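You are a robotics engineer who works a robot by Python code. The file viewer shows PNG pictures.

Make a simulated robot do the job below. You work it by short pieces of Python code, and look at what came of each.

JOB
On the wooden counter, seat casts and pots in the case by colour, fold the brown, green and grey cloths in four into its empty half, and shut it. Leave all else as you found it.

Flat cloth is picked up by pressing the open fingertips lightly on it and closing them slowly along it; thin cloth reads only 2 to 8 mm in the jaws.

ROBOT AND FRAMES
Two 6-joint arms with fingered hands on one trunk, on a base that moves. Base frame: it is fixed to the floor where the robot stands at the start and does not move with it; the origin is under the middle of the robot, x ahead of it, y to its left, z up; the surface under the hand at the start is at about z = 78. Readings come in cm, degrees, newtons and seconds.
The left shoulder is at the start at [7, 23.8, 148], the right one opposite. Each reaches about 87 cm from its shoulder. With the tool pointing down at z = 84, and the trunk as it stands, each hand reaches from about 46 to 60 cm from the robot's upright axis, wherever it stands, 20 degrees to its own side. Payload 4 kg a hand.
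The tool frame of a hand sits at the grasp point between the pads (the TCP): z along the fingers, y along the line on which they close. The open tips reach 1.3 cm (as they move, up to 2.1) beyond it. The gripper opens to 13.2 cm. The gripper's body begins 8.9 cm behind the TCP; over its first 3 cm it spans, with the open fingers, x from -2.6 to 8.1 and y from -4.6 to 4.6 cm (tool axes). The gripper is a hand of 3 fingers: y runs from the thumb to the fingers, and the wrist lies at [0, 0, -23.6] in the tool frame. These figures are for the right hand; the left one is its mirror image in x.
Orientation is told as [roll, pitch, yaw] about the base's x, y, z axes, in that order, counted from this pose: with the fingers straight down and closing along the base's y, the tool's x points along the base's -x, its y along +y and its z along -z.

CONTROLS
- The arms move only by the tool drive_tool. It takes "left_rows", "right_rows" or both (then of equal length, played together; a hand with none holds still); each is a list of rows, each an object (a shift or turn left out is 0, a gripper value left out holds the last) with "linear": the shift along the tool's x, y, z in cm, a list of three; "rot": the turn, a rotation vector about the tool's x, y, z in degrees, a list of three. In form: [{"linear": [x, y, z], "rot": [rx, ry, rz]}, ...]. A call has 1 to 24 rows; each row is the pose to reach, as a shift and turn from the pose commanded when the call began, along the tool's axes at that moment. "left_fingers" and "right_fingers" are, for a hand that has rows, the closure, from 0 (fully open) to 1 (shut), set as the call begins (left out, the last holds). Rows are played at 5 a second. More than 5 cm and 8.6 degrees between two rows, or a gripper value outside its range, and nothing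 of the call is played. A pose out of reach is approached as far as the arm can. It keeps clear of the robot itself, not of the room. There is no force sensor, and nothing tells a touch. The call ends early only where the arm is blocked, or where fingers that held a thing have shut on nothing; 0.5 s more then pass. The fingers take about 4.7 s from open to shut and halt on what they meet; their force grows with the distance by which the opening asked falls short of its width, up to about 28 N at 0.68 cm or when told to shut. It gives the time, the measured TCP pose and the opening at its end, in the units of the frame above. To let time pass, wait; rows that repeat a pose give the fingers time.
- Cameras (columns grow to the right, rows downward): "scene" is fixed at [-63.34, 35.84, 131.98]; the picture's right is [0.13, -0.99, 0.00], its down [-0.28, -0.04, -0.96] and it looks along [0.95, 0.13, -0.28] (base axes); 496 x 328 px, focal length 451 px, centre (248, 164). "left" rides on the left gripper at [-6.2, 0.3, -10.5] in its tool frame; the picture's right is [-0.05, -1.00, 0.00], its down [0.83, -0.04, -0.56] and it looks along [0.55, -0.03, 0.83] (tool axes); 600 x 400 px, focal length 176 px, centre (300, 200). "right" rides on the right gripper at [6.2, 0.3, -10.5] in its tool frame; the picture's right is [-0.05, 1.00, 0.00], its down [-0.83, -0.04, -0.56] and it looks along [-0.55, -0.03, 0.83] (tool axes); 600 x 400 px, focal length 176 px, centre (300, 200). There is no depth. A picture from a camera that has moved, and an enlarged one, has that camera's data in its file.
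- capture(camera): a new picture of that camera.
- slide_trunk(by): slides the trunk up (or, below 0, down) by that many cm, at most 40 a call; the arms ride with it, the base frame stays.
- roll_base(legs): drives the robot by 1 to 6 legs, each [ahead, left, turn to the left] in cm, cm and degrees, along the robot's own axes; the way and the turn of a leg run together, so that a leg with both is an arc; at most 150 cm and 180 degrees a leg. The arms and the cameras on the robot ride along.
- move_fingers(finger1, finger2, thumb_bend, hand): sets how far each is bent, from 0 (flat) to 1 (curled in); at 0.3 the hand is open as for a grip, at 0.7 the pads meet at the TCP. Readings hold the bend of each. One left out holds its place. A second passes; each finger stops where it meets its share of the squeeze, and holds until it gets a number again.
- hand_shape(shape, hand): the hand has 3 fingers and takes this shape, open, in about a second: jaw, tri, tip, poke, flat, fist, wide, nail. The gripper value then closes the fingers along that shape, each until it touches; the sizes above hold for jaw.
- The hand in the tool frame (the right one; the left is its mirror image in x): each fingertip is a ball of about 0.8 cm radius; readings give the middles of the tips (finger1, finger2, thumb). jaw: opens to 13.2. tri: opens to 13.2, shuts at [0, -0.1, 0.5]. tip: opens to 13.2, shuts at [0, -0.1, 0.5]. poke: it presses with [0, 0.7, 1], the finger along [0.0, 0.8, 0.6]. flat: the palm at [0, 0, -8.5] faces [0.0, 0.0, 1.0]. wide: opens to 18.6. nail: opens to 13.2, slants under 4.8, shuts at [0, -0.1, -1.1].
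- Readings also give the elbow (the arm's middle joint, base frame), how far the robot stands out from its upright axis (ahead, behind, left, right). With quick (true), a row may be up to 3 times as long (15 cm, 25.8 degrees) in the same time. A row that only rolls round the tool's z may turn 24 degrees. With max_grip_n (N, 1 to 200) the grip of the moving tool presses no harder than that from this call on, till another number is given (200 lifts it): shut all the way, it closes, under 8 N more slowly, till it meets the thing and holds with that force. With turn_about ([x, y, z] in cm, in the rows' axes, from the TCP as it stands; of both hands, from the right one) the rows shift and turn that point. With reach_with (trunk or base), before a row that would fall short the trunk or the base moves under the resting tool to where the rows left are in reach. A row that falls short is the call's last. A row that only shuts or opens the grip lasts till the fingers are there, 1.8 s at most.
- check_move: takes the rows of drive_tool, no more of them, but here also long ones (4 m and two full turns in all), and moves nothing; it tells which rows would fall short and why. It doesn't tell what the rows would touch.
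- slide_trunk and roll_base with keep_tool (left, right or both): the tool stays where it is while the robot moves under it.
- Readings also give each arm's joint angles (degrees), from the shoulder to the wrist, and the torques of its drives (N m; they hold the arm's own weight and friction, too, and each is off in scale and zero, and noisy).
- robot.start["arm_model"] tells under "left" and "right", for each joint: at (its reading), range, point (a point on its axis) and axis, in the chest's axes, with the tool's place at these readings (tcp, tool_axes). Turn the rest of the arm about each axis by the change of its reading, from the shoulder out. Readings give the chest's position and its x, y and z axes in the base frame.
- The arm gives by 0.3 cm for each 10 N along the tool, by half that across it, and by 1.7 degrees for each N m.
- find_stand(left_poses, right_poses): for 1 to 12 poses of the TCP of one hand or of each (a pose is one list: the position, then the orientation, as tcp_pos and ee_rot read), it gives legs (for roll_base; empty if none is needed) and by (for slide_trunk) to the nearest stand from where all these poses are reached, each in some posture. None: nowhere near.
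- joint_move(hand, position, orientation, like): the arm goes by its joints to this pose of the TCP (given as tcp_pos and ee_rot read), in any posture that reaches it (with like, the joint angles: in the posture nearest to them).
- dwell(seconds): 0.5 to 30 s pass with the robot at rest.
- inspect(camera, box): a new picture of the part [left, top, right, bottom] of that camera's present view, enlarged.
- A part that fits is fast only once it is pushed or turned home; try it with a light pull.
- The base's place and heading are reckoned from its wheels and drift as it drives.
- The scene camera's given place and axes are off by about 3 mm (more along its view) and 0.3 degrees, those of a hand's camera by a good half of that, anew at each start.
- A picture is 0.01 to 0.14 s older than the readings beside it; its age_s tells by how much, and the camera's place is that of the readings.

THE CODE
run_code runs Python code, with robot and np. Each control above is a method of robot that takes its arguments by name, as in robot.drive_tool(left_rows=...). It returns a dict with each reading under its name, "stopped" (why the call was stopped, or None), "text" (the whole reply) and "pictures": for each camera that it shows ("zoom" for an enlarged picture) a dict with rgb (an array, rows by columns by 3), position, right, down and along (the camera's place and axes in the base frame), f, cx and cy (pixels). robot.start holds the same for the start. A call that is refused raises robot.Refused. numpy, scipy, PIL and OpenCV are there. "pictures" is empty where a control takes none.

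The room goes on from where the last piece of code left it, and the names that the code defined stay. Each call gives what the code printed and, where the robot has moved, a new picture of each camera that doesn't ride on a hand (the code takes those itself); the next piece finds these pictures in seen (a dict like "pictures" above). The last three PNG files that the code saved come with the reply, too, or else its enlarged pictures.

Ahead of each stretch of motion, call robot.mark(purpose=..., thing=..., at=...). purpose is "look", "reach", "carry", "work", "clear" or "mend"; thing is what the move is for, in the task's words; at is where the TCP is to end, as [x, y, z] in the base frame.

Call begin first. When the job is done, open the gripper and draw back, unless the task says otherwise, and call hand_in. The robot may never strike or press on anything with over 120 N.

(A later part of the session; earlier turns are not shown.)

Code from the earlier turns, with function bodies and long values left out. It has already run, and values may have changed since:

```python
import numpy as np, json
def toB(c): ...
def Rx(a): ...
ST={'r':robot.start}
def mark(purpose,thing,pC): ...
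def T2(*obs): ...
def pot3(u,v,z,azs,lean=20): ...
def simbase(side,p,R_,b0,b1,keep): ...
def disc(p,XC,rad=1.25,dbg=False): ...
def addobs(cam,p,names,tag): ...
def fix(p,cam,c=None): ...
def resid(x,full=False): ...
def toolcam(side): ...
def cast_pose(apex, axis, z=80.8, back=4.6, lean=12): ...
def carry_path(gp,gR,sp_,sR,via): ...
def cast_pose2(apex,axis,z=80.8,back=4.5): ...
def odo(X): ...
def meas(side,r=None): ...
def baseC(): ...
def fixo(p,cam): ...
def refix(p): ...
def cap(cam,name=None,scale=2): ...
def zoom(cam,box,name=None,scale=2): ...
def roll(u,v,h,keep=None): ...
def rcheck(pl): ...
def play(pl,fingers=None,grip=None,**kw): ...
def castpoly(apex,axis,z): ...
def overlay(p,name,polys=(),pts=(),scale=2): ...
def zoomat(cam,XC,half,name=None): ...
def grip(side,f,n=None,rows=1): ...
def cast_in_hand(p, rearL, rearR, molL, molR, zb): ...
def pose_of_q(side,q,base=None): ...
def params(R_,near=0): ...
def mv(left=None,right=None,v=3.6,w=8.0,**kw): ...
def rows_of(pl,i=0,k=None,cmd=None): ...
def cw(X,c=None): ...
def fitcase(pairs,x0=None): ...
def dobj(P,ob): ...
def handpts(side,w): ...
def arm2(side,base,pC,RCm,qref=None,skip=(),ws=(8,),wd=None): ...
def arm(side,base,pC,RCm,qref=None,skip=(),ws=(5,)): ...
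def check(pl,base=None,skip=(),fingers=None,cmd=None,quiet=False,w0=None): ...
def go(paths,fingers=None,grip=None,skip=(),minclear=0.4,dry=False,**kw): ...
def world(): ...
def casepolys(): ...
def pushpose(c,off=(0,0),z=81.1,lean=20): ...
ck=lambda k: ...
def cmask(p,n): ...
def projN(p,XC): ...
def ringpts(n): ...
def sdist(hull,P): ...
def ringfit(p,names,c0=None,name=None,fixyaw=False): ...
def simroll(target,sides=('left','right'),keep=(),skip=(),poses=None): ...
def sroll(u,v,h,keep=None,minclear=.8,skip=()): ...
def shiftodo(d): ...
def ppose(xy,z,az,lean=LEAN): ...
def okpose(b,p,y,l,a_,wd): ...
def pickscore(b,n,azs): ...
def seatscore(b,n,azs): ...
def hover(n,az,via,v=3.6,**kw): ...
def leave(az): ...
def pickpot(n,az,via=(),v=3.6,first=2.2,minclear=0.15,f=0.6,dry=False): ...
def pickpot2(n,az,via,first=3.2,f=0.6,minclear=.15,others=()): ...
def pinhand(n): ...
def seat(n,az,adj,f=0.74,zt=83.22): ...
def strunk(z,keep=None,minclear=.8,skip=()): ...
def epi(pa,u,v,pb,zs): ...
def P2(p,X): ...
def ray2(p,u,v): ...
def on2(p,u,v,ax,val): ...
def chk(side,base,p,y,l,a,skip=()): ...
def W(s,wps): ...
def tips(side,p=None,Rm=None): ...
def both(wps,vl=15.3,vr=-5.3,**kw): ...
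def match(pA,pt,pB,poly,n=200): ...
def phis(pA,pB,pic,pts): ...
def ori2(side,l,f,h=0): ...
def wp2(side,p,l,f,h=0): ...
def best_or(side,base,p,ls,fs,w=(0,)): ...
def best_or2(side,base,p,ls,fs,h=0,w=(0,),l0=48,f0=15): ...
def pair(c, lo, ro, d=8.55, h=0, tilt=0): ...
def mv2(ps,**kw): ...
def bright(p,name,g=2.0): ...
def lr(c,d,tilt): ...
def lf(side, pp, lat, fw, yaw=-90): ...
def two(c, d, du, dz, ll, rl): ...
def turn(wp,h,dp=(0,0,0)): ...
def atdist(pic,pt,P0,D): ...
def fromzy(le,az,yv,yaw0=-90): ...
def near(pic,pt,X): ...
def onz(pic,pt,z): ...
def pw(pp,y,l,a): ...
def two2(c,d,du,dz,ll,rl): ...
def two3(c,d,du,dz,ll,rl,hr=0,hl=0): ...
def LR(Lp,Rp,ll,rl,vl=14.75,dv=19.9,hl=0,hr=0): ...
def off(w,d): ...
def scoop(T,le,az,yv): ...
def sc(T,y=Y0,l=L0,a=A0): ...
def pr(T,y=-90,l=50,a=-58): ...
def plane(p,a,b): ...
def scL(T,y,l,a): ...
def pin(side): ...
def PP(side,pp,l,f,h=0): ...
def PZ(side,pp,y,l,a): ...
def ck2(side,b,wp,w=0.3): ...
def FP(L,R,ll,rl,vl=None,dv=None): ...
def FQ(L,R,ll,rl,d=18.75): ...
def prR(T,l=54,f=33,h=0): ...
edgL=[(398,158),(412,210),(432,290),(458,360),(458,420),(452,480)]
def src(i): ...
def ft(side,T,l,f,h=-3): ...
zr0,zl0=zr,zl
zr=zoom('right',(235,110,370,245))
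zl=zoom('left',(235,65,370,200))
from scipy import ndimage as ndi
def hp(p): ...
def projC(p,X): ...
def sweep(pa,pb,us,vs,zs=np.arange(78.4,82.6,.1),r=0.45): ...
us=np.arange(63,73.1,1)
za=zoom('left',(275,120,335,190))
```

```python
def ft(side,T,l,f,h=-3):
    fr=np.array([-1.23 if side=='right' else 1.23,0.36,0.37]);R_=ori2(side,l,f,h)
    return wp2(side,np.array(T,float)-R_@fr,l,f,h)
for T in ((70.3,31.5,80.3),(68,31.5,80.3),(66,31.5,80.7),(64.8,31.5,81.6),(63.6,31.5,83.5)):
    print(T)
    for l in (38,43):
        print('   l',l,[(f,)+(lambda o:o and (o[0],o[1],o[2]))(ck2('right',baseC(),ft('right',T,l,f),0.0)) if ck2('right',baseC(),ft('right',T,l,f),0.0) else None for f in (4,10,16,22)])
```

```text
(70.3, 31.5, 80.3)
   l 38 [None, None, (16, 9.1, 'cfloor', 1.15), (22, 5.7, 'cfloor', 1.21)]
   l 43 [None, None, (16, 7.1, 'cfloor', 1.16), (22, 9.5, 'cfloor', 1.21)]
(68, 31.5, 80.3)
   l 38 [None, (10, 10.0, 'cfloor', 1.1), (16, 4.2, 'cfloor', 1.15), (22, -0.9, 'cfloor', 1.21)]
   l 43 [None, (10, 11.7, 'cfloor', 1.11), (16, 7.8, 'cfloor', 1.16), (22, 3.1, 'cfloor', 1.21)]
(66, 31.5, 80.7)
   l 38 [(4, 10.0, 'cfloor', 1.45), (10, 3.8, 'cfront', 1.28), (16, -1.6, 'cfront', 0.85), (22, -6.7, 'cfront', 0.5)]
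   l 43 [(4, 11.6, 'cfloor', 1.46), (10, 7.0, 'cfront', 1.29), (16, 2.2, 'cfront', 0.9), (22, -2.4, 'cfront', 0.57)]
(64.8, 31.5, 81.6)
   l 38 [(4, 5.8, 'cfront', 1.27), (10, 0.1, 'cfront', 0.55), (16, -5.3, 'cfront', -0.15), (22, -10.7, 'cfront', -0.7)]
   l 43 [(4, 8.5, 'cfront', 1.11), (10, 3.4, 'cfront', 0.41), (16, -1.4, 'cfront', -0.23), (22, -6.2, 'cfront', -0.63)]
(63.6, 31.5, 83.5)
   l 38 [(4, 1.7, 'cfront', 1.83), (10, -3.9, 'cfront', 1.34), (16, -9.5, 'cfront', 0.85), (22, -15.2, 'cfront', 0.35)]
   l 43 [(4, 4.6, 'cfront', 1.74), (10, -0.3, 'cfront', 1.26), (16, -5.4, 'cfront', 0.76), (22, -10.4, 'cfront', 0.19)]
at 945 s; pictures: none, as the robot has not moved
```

```python
mark('mend','grey cloth',(64,32.3,83))
r=mv(right=[ft('right',(70.3,31.5,81.5),41,17),ft('right',(70.2,31.5,80.35),42,17)],v=[1.5,0.7],minclear=0.3)
print(tips('right'),ST['r']['right_fingertips'])
zr=zoom('right',(235,130,370,265));zl=zoom('left',(235,65,370,200))
bright(zr,'zr.png',1.8);bright(zl,'zl.png',1.6)
```

```text
right 5 rows; [('cfloor', 1.22, 'f0', 5), ('counter', 1.62, 'f0', 5), ('cright', 2.94, 'palm', 5)] margin (9.8, 1, array([ 52., -13.,   0.,  38.,  25., -69.,  11.])) dq 6 end [ 50. -12.   0.  33.  33. -59.  -0.]
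t 946.8 stopped None base [ -0.5  20.6   7.1 122.7]
  right [69.45 32.21 81.29] z [ 0.26  0.66 -0.71] y [ 0.95 -0.05  0.29] w 0.0 q [48.0, -11.7, 0.0, 36.5, 31.9, -60.5, 0.6] err [-0.12  0.01 -0.  ]
[[69.28 33.27 81.84]
 [69.8  31.47 80.37]
 [69.47 32.27 81.21]] [[1.18, -0.06, 0.26], [-1.2, 0.1, 0.26], [-0.01, -0.01, 0.1]]
at 948 s; pictures: scene, zr.png, zl.png
```

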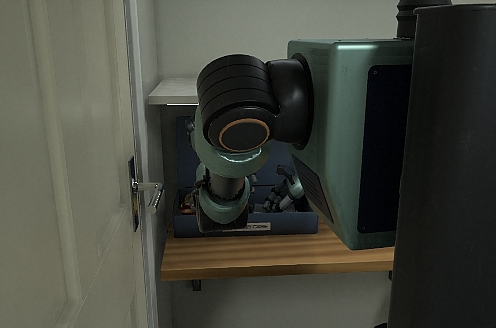

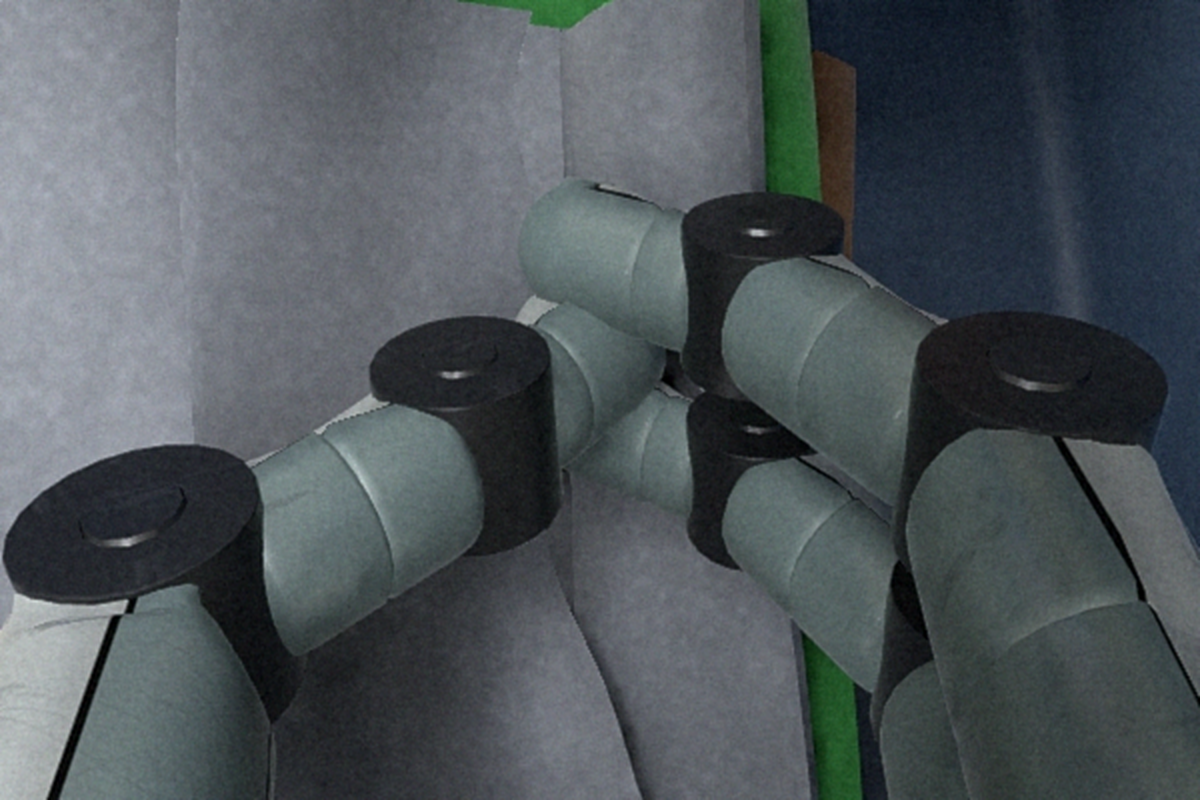

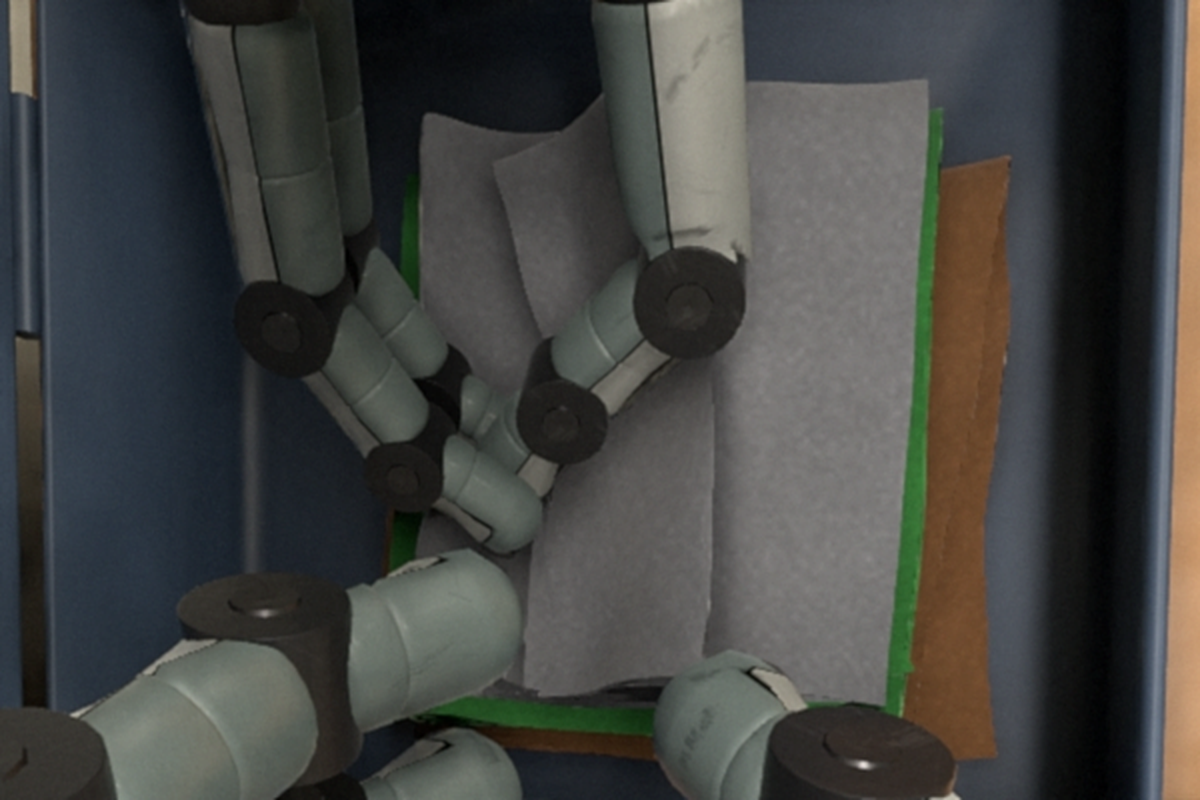

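```python
def ft(side,T,l,f,h=-3):
    fr=np.array([-1.2 if side=='right' else 1.2,0.1,0.26]);R_=ori2(side,l,f,h)
    return wp2(side,np.array(T,float)-R_@fr,l,f,h)
r=mv(right=[ft('right',(69.5,31.5,80.25),42,16),ft('right',(67.8,31.5,80.25),42,12)],v=0.6,minclear=0.3)
print(tips('right'),ST['r']['right_fingertips'])
zr=zoom('right',(235,130,370,265));zl=zoom('left',(235,65,370,200))
bright(zr,'zr.png',1.8);bright(zl,'zl.png',1.6)
```

```text
right 5 rows; [('cfloor', 1.03, 'f0', 5), ('counter', 1.43, 'f0', 5), ('cright', 2.94, 'palm', 1)] margin (11.0, 5, array([ 47., -12.,   0.,  38.,  32., -65.,   4.])) dq 7 end [ 47. -12.   0.  38.  32. -65.   4.]
t 951.7 stopped None base [ -0.5  20.6   7.1 122.7]
  right [67.44 32.22 81.26] z [ 0.19  0.66 -0.73] y [ 0.98 -0.05  0.21] w 0.0 q [45.8, -12.0, 0.0, 41.0, 31.0, -66.3, 5.1] err [-0.09 -0.01  0.06]
[[67.31 33.28 81.83]
 [67.71 31.49 80.31]
 [67.45 32.28 81.18]] [[1.18, -0.06, 0.26], [-1.2, 0.1, 0.26], [-0.01, -0.01, 0.1]]
at 952 s; pictures: scene, zr.png, zl.png
```

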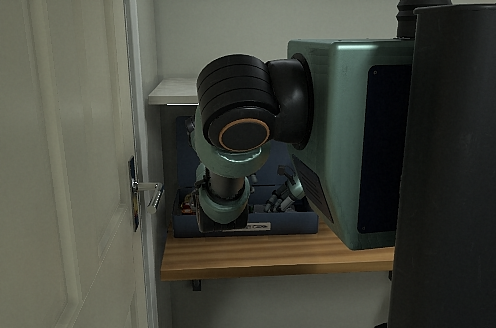

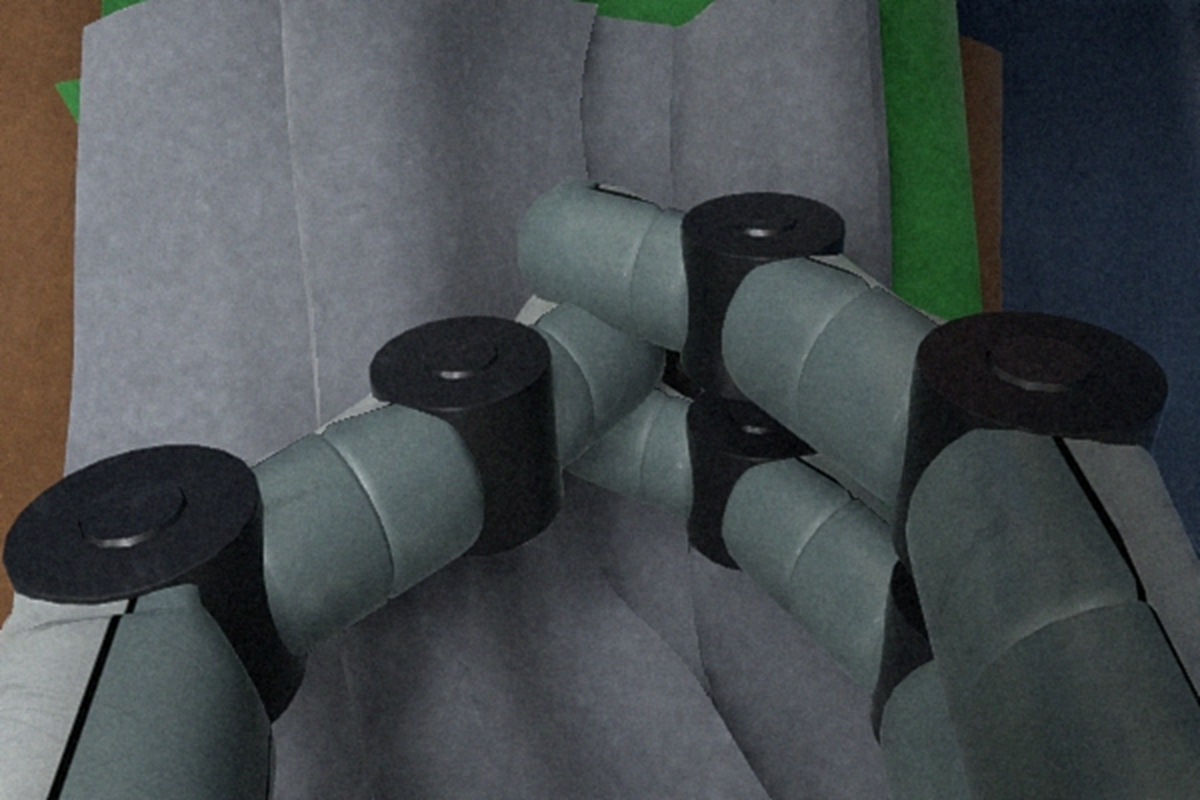

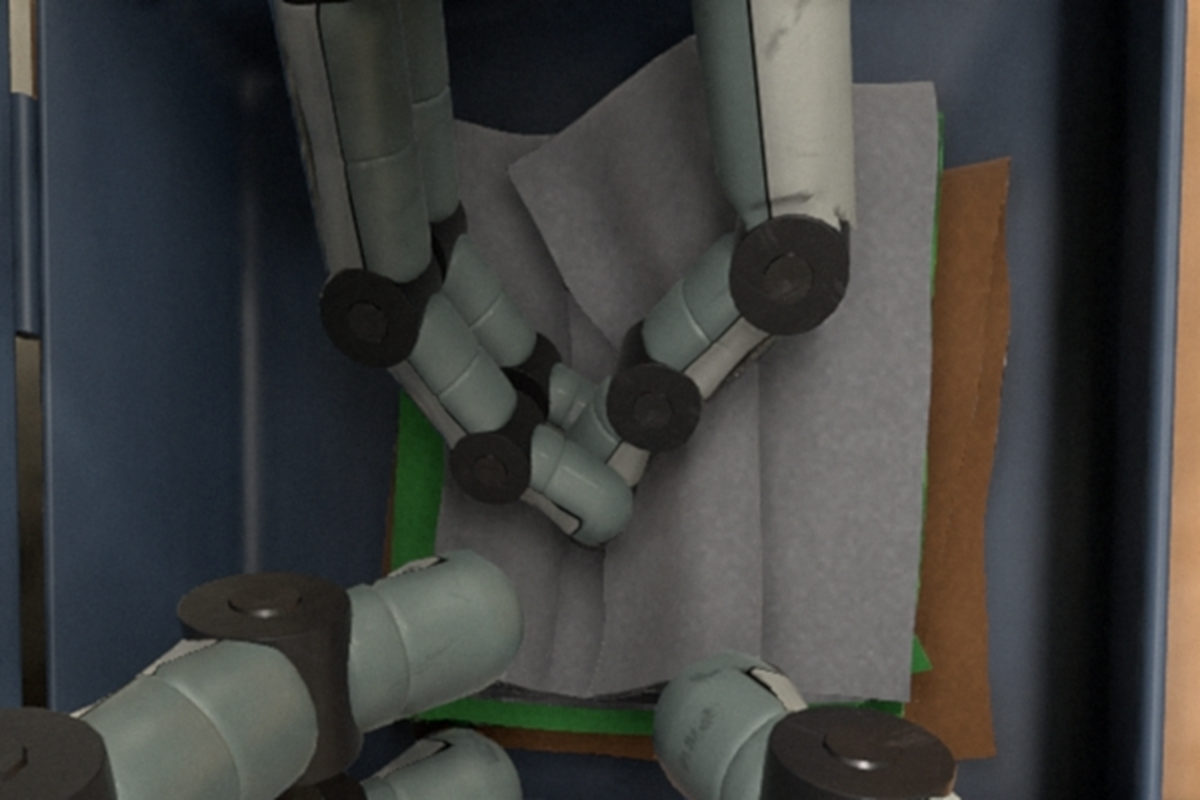

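```python
for z in (79.3,79.6):
    print(z,'inner',[on2(zr,*p,2,z)[:2].round(1) for p in [(672,30),(672,190),(688,530),(695,620),(705,690)]],'zl',[on2(zl,*p,2,z)[:2].round(1) for p in [(568,300),(570,355),(558,600),(552,680)]])
print('tail',on2(zl,909,700,2,79.2),on2(zl,933,83,2,79.3),'green',on2(zl,930,668,2,79.3),'fold',on2(zl,440,520,2,80.5))
```

```text
79.3 inner [array([69.7, 37.4]), array([69.5, 35. ]), array([69.2, 30.3]), array([69.1, 29.1]), array([69.2, 28.2])] zl [array([68.9, 28.4]), array([68.9, 29.6]), array([69.2, 35.1]), array([69.4, 37. ])]
79.6 inner [array([69.6, 37.3]), array([69.4, 34.9]), array([69.1, 30.3]), array([69. , 29.1]), array([69.1, 28.2])] zl [array([68.8, 28.5]), array([68.8, 29.7]), array([69.1, 35.2]), array([69.2, 37. ])]
tail [61.39 37.59 79.2 ] [61.05 25.45 79.3 ] green [60.98 36.96 79.3 ] fold [71.62 33.32 80.5 ]
at 952 s; pictures: none, as the robot has not moved
```

```python
r=mv(right=[ft('right',(68.2,31.3,81.1),42,13),ft('right',(69.8,30.7,81.0),42,16),ft('right',(69.85,30.6,80.3),42,16),ft('right',(68.7,30.6,80.3),42,14),ft('right',(67.4,30.6,80.5),42,11)],v=[0.8,1.0,0.6,0.6,0.6],minclear=0.3)
print(tips('right'),ST['r']['right_fingertips'])
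zr=zoom('right',(235,130,370,265));zl=zoom('left',(235,65,370,200))
bright(zr,'zr.png',1.8);bright(zl,'zl.png',1.6)
```

```text
right 10 rows; [('cfloor', 1.12, 'f0', 6), ('counter', 1.52, 'f0', 6), ('cright', 2.37, 'palm', 6), ('cfront', 2.9, 'th2', 10)] margin (11.0, 1, array([ 47., -12.,   0.,  39.,  31., -65.,   4.])) dq 4 end [ 46. -11.   0.  41.  32. -68.   5.]
t 954.2 stopped None base [ -0.5  20.6   7.1 122.7]
  right [67.01 31.34 81.57] z [ 0.18  0.66 -0.73] y [ 0.98 -0.06  0.19] w 0.0 q [44.3, -11.3, 0.0, 44.4, 31.4, -69.1, 6.2] err [-0.14  0.    0.11]
[[67.04 32.43 82.05]
 [67.26 30.61 80.61]
 [67.02 31.39 81.49]] [[1.13, 0.06, 0.38], [-1.2, 0.1, 0.26], [-0.01, -0.01, 0.1]]
at 954 s; pictures: scene, zr.png, zl.png
```

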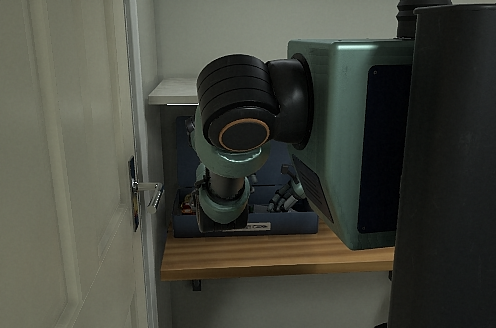

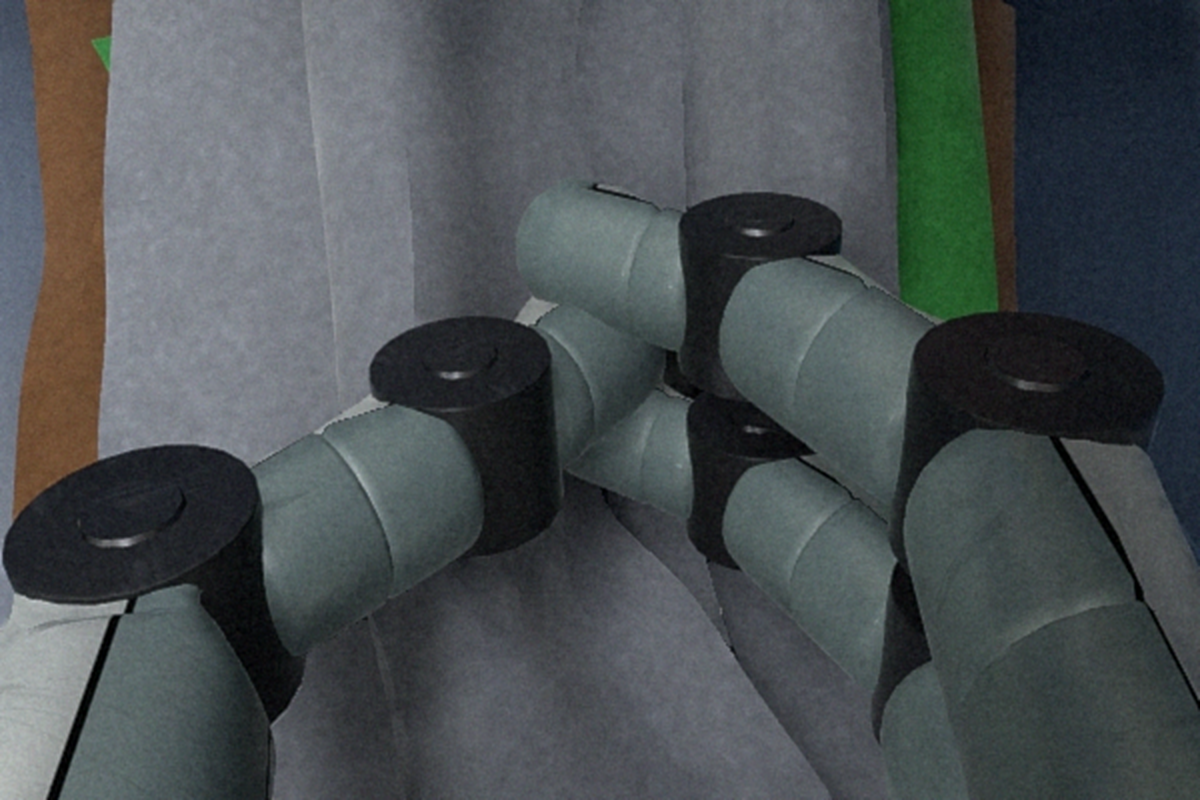

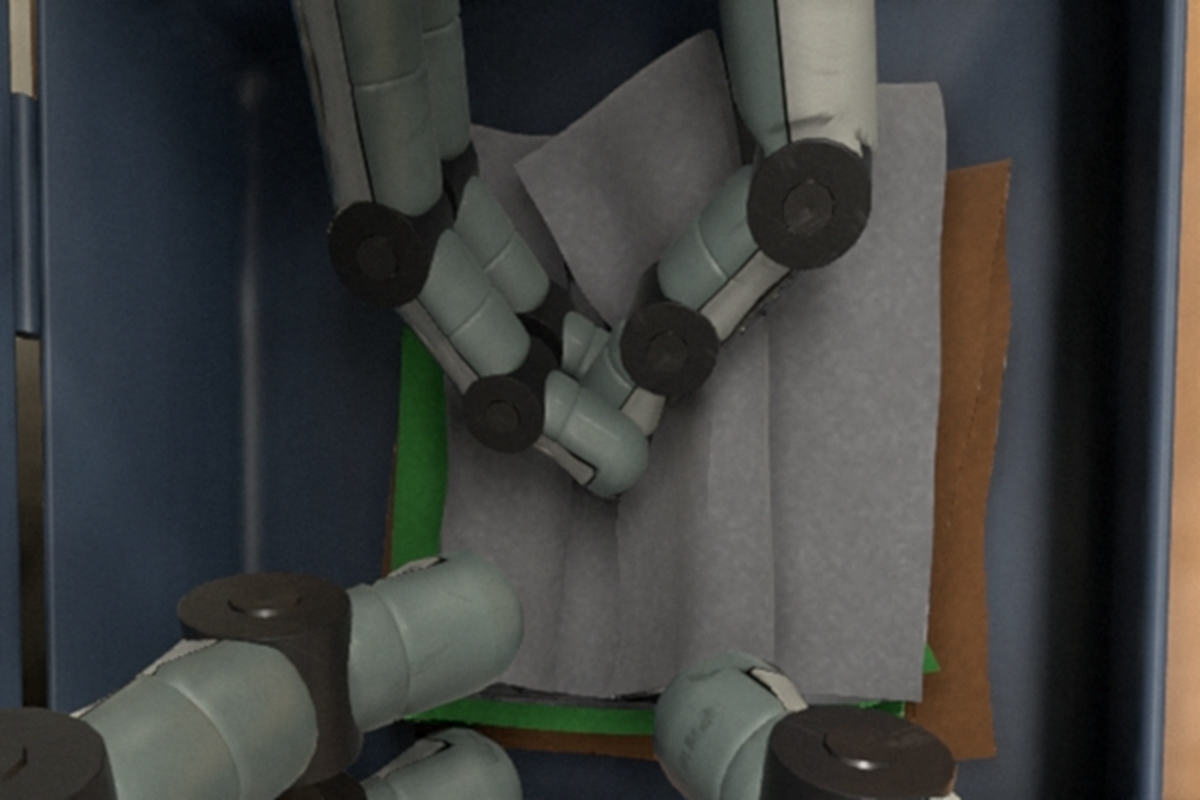

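```python
za=zoom('right',(270,200,400,320));bright(za,'za.png',2.4)
zb=zoom('left',(270,60,345,130));bright(zb,'zb.png',2.2)
```

```text
at 954 s; pictures: za.png, zb.png
```

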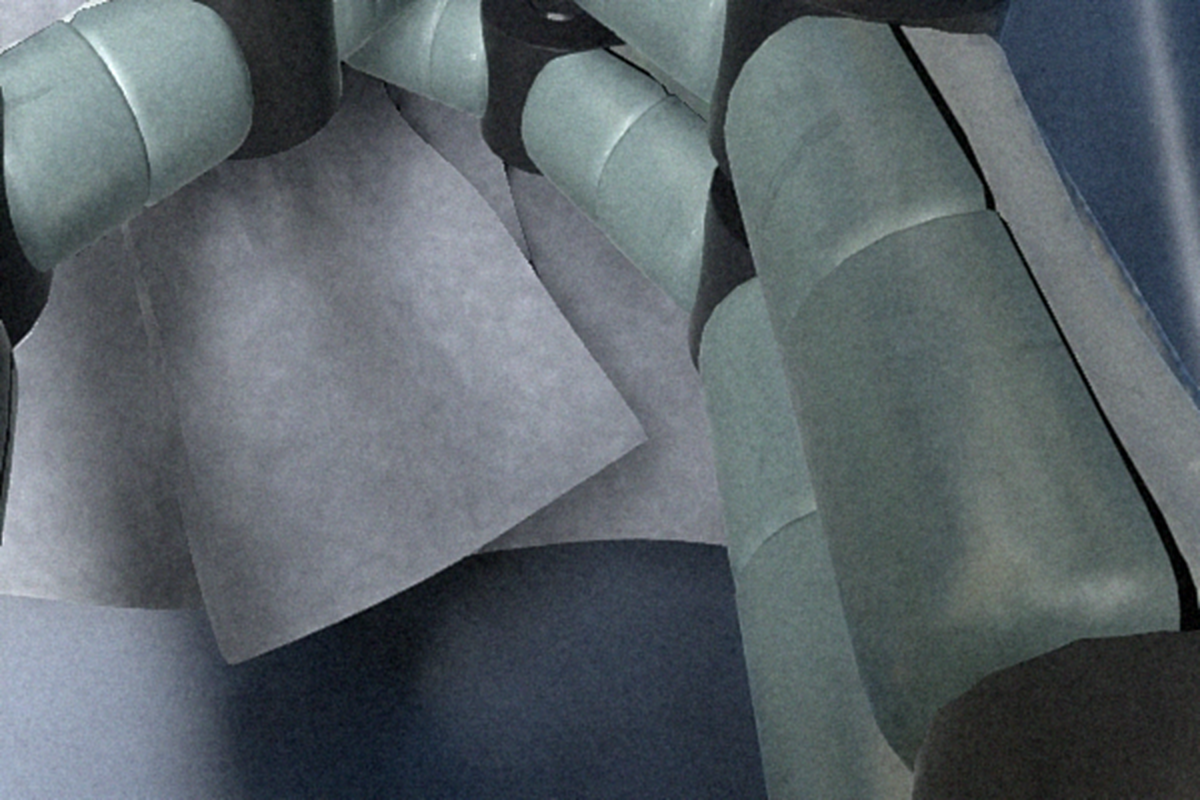

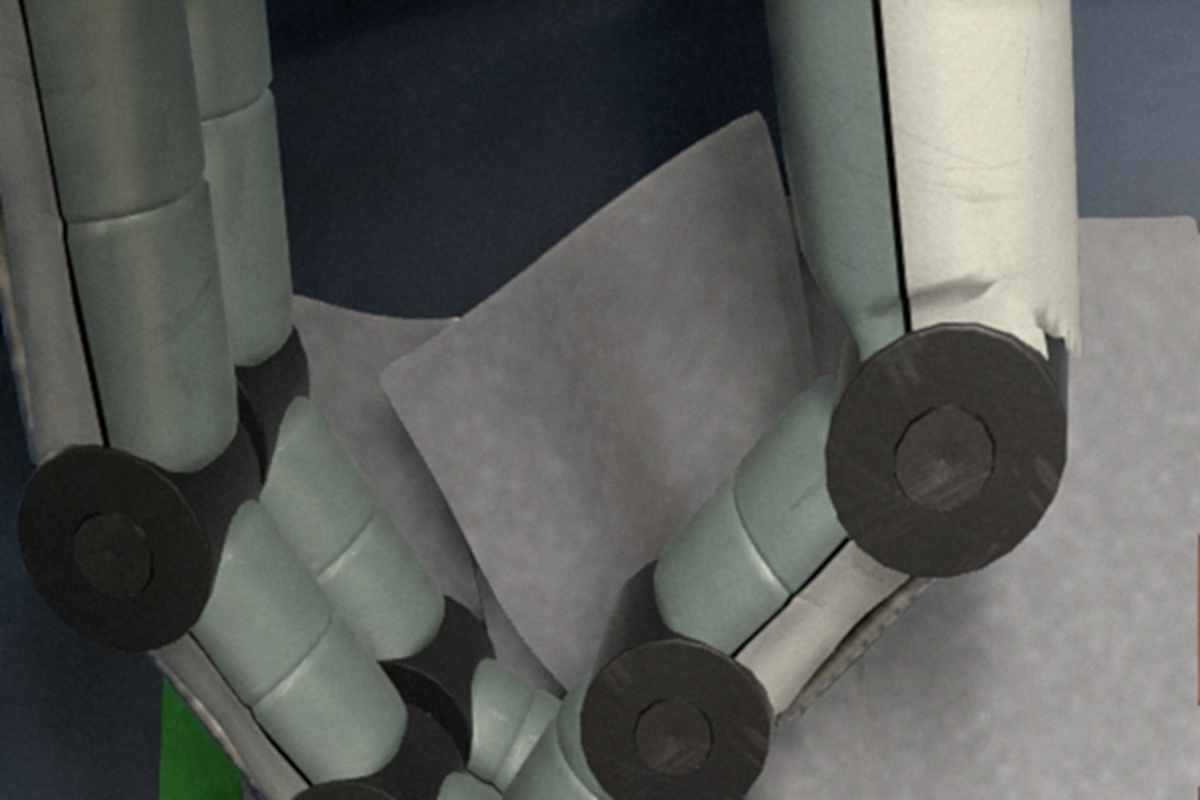

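```python
print('corner',T2((za,648,438),(zb,381,375)))
print('apex',T2((za,232,662),(zb,757,112)))
print('cross',T2((za,531,262),(zb,474,562)))
print('under edge',[match(zb,p,za,[(470,553),(560,542),(640,540),(728,546)]) for p in [(400,318),(440,320),(350,310)]])
print('side',[match(za,p,zb,[(381,375),(460,320),(560,240),(660,165),(757,112)]) for p in [(560,495),(470,553),(350,618)]])
for l,f in ((30,14),(33,16),(36,16),(33,22)):
    print(l,f,[ck2('right',baseC(),ft('right',T,l,f),0.0) for T in ((70.9,25.9,80.6),(68.5,26,80.3))])
```

```text
corner (array([69.8 , 25.82, 80.49]), [0.15, 0.15])
apex (array([65.23, 24.33, 80.81]), [0.08, 0.08])
cross (array([68.94, 27.75, 79.79]), [0.13, 0.13])
under edge [(array([70.01, 24.42, 79.22]), 0.0, (np.float64(625.0), np.float64(540.0))), (array([69.62, 24.39, 78.94]), 0.0, (np.float64(586.0), np.float64(541.0))), (array([70.46, 24.45, 79.64]), 0.0, (np.float64(676.0), np.float64(542.0)))]
side [(array([68.97, 25.32, 80.22]), 0.0, (np.float64(445.0), np.float64(330.0))), (array([67.87, 24.91, 80.34]), 0.0, (np.float64(531.0), np.float64(263.0))), (array([66.49, 24.6 , 80.72]), 0.0, (np.float64(638.0), np.float64(182.0)))]
30 14 [(12.8, 'cfloor', 1.38, 'f0'), (10.0, 'cfloor', 1.08, 'f0')]
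33 16 [(13.5, 'cfloor', 1.41, 'f0'), (10.3, 'cfloor', 1.11, 'f0')]
36 16 [(14.6, 'cright', 1.36, 'f2'), (12.5, 'cfloor', 1.12, 'f0')]
33 22 [(11.3, 'cfloor', 1.46, 'th0'), (5.4, 'cfloor', 1.16, 'th0')]
at 954 s; pictures: none, as the robot has not moved
```

```python
r=mv(right=[ft('right',(67.9,30,81.9),41,12),ft('right',(70.7,26.9,81.9),37,14),ft('right',(70.95,26.5,80.6),37,14),ft('right',(70.3,26.5,80.1),37,13),ft('right',(68.0,26.8,80.2),37,9)],v=[1.0,1.6,0.8,0.6,0.7],minclear=0.3)
print(tips('right'),ST['r']['right_fingertips'])
zr=zoom('right',(235,130,370,265));zl=zoom('left',(235,55,370,190))
bright(zr,'zr.png',1.8);bright(zl,'zl.png',1.6)
```

```text
right 12 rows; [('cfloor', 0.89, 'f0', 9), ('cright', 1.28, 'f2', 8), ('counter', 1.29, 'f0', 9), ('cfront', 2.98, 'th2', 1)] margin (11.4, 1, array([ 45., -11.,   0.,  42.,  31., -68.,   6.])) dq 5 end [ 47.  -9.   0.  41.  29. -72.   8.]
t 957.1 stopped None base [ -0.5  20.6   7.1 122.7]
  right [67.67 27.6  81.21] z [ 0.16  0.6  -0.79] y [ 0.99 -0.06  0.16] w 0.0 q [45.7, -9.0, 0.0, 44.4, 28.2, -73.2, 8.5] err [-0.13 -0.02  0.11]
[[67.75 28.64 81.79]
 [67.87 26.78 80.31]
 [67.87 27.66 81.29]] [[1.18, 0.11, 0.18], [-1.2, 0.1, 0.26], [0.09, 0.2, 0.01]]
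at 957 s; pictures: scene, zr.png, zl.png
```

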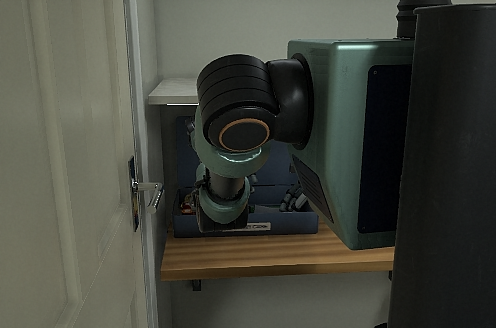

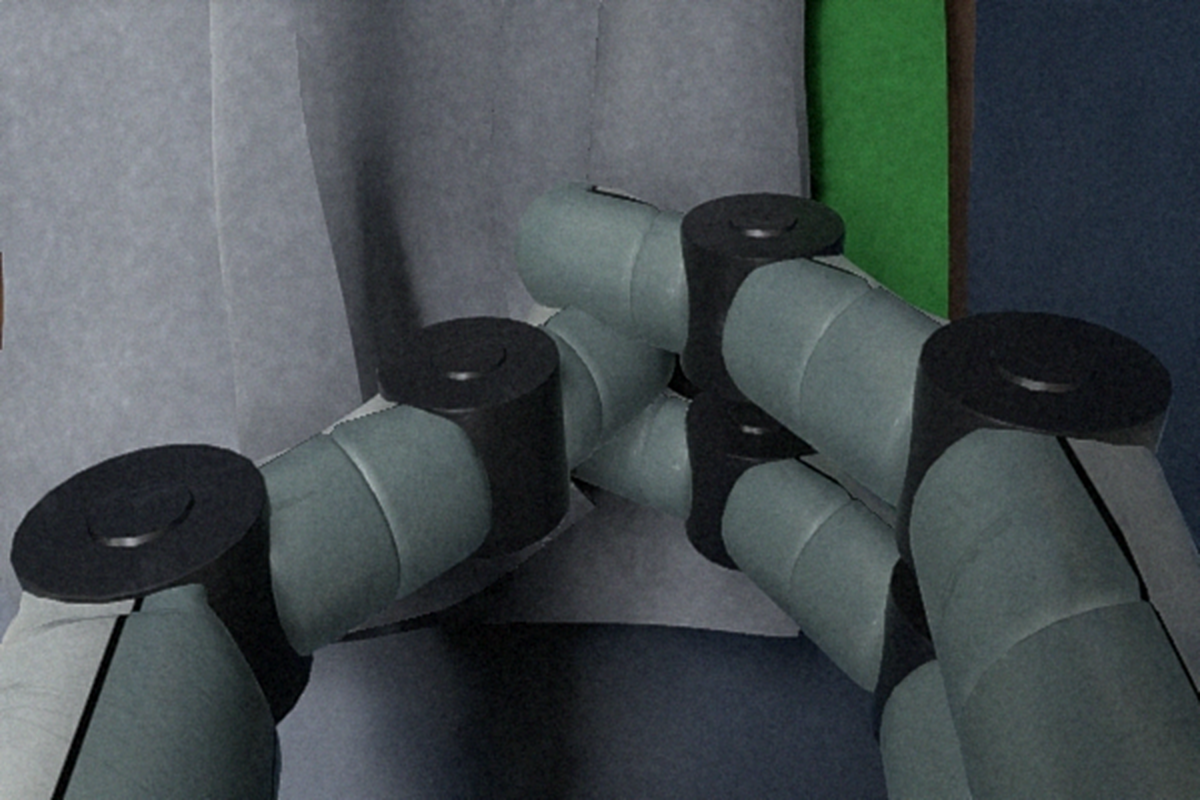

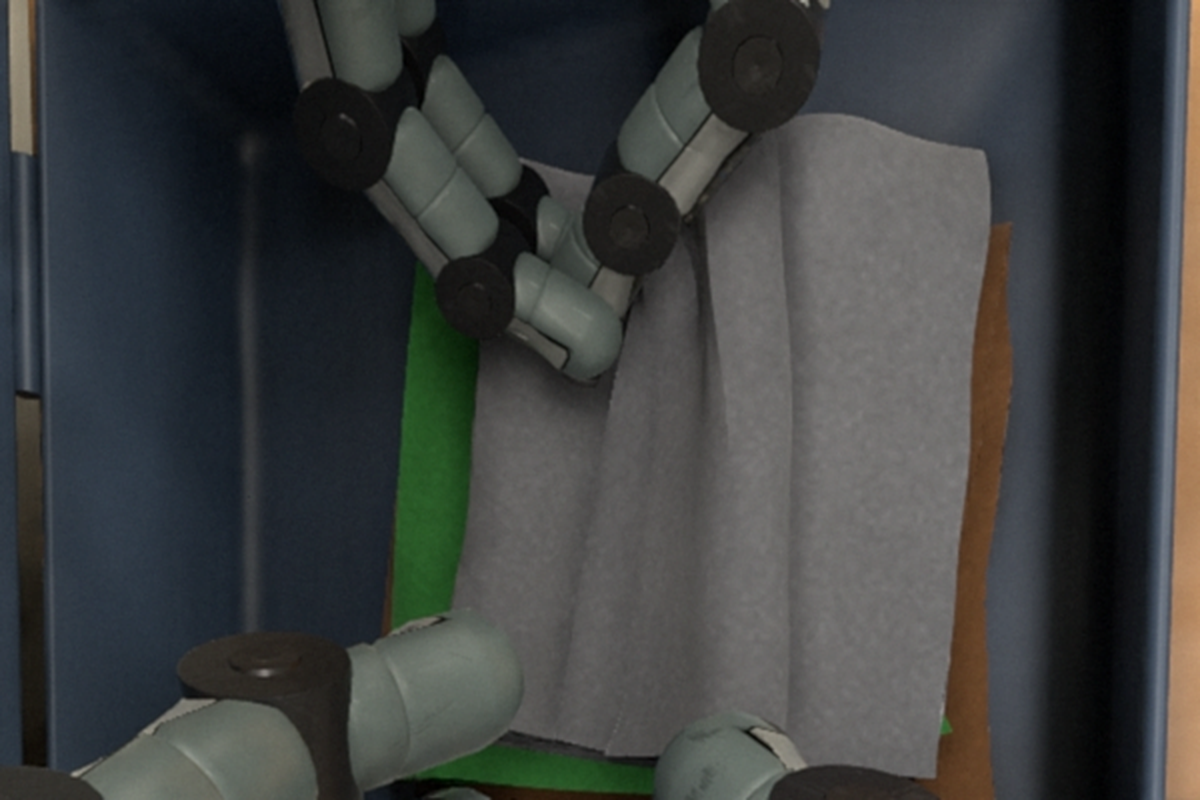

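```python
za=zoom('right',(265,185,335,245));bright(za,'za.png',2.8)
zb=zoom('left',(280,70,345,130));bright(zb,'zb.png',2.2)
print('tail',on2(zl,934,778,2,79.2),on2(zl,985,151,2,79.2),'fold',on2(zl,455,600,2,80.5),on2(zl,478,345,2,80.5),'inner',on2(zl,612,385,2,79.4),on2(zl,560,720,2,79.4),'crease',on2(zl,788,700,2,81),on2(zl,778,135,2,81))
```

```text
tail [60.91 37.97 79.2 ] [60.11 25.78 79.2 ] fold [71.24 33.81 80.5 ] [70.6  28.23 80.5 ] inner [67.83 29.14 79.4 ] [69.12 36.52 79.4 ] crease [63.52 36.46 81.  ] [63.78 25.63 81.  ]
at 957 s; pictures: za.png, zb.png
```

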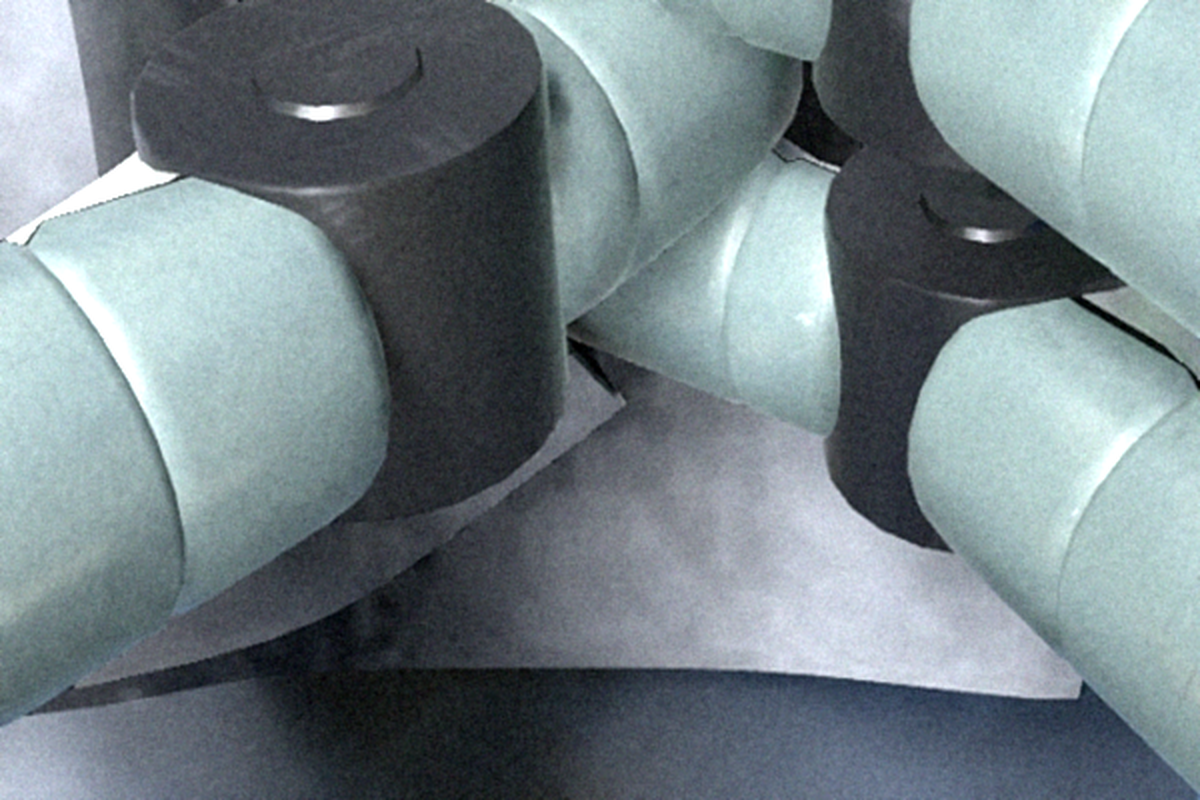

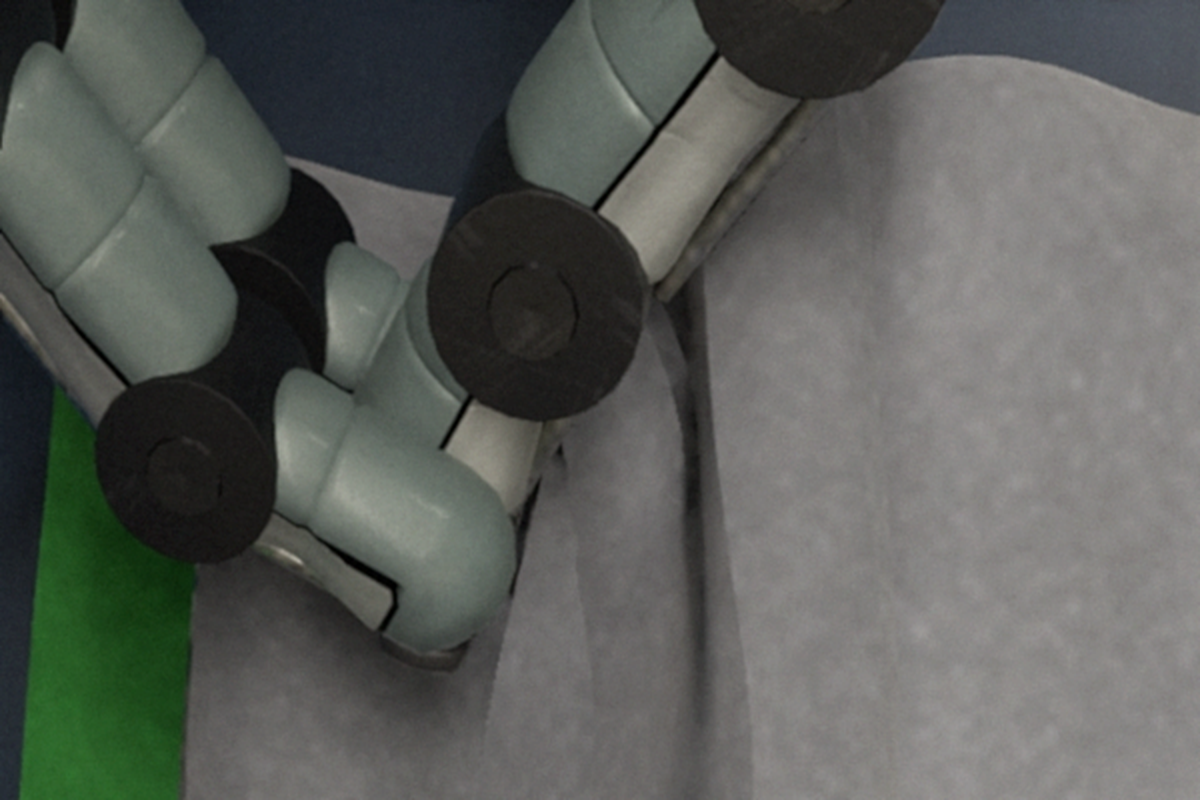

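```python
r=mv(right=[ft('right',(67.5,26.85,80.55),37,8),ft('right',(66.2,27.1,80.9),37,5)],v=0.5,minclear=0.3)
print(tips('right'),ST['r']['right_fingertips'])
zr=zoom('right',(235,130,370,265));zl=zoom('left',(235,55,370,190))
bright(zr,'zr.png',1.8);bright(zl,'zl.png',1.6)
```

```text
right 5 rows; [('cfloor', 1.01, 'f0', 1), ('counter', 1.41, 'f0', 1), ('cright', 1.46, 'f2', 1), ('cfront', 2.3, 'th2', 5)] margin (13.5, 5, array([ 45.,  -9.,   0.,  46.,  28., -77.,  11.])) dq 5 end [ 45.  -9.   0.  46.  28. -77.  11.]
t 958.5 stopped None base [ -0.5  20.6   7.1 122.7]
  right [65.94 27.89 81.89] z [ 0.1   0.6  -0.79] y [ 0.99 -0.05  0.09] w 0.0 q [44.4, -9.5, 0.0, 48.1, 28.0, -78.4, 11.7] err [-0.12 -0.02  0.07]
[[66.06 28.94 82.47]
 [66.09 27.08 80.97]
 [66.14 27.96 81.95]] [[1.18, 0.11, 0.18], [-1.2, 0.1, 0.26], [0.09, 0.2, 0.01]]
at 958 s; pictures: scene, zr.png, zl.png
```

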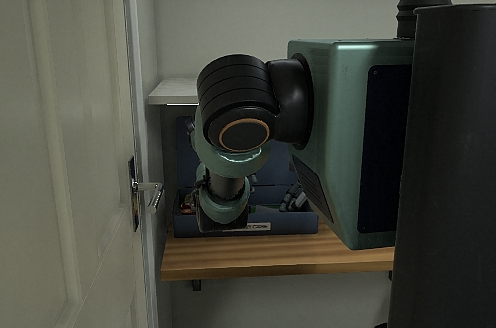

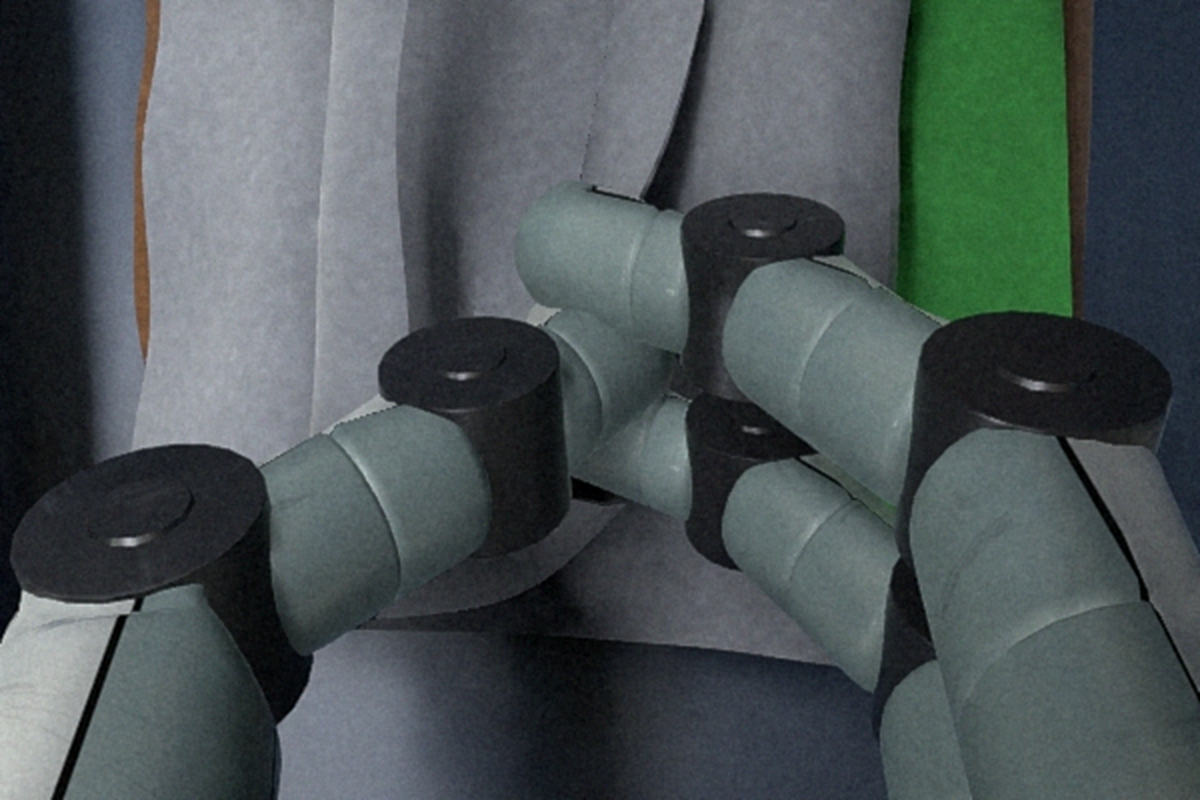

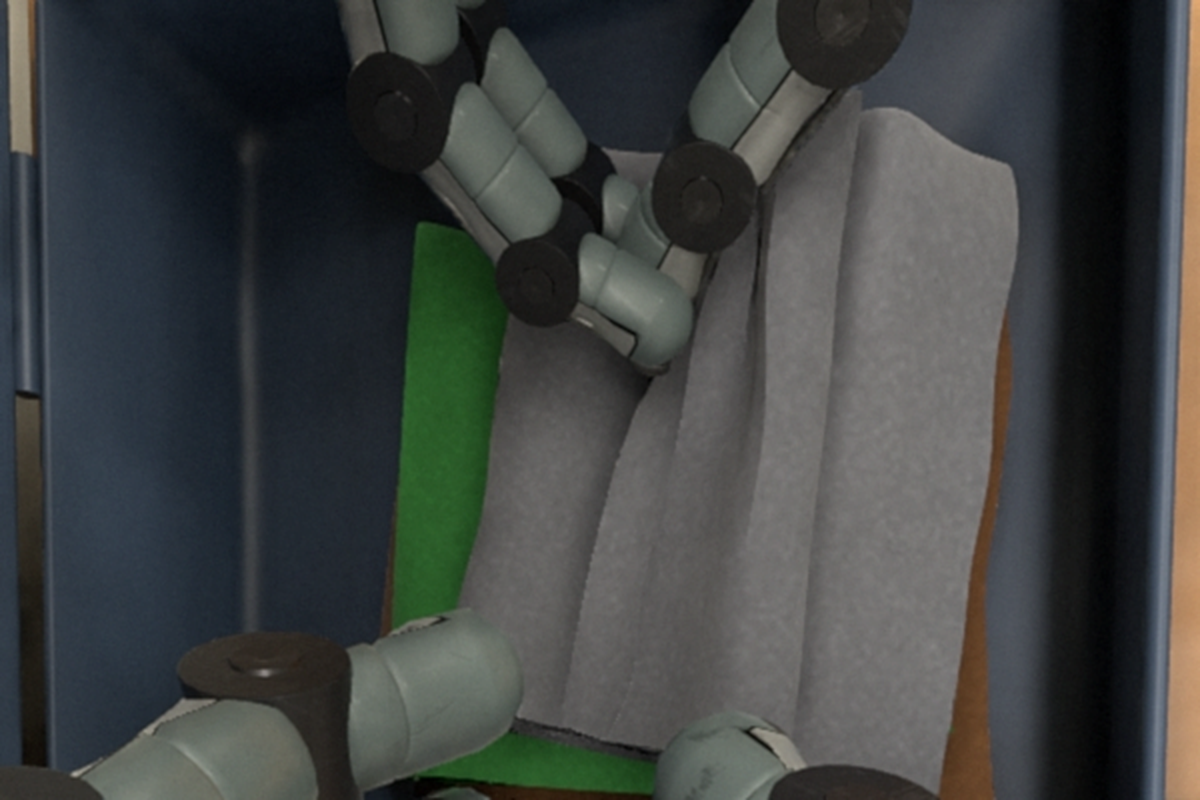

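```python
r=mv(right=[ft('right',(65.95,27.4,82.1),37,3)],v=0.4,minclear=0.3)
print(tips('right'),ST['r']['right_fingertips'])
zr=zoom('right',(235,130,370,265));zl=zoom('left',(235,55,370,190))
bright(zr,'zr.png',1.8);bright(zl,'zl.png',1.6)
```

```text
right 5 rows; [('cfloor', 1.66, 'f0', 1), ('cright', 1.96, 'f2', 1), ('counter', 2.06, 'f0', 1), ('cfront', 2.32, 'th2', 1)] margin (13.3, 4, array([ 47., -10.,   0.,  45.,  28., -79.,  13.])) dq 4 end [ 47. -10.   0.  45.  28. -80.  13.]
t 960.0 stopped None base [ -0.5  20.6   7.1 122.7]
  right [65.66 28.15 83.11] z [ 0.07  0.6  -0.8 ] y [ 1.   -0.05  0.05] w 0.0 q [45.9, -9.6, 0.0, 47.8, 28.3, -81.1, 13.9] err [-0.18 -0.06  0.09]
[[65.8  29.19 83.68]
 [65.77 27.34 82.19]
 [65.86 28.22 83.17]] [[1.18, 0.11, 0.18], [-1.2, 0.1, 0.26], [0.09, 0.2, 0.01]]
at 961 s; pictures: scene, zr.png, zl.png
```

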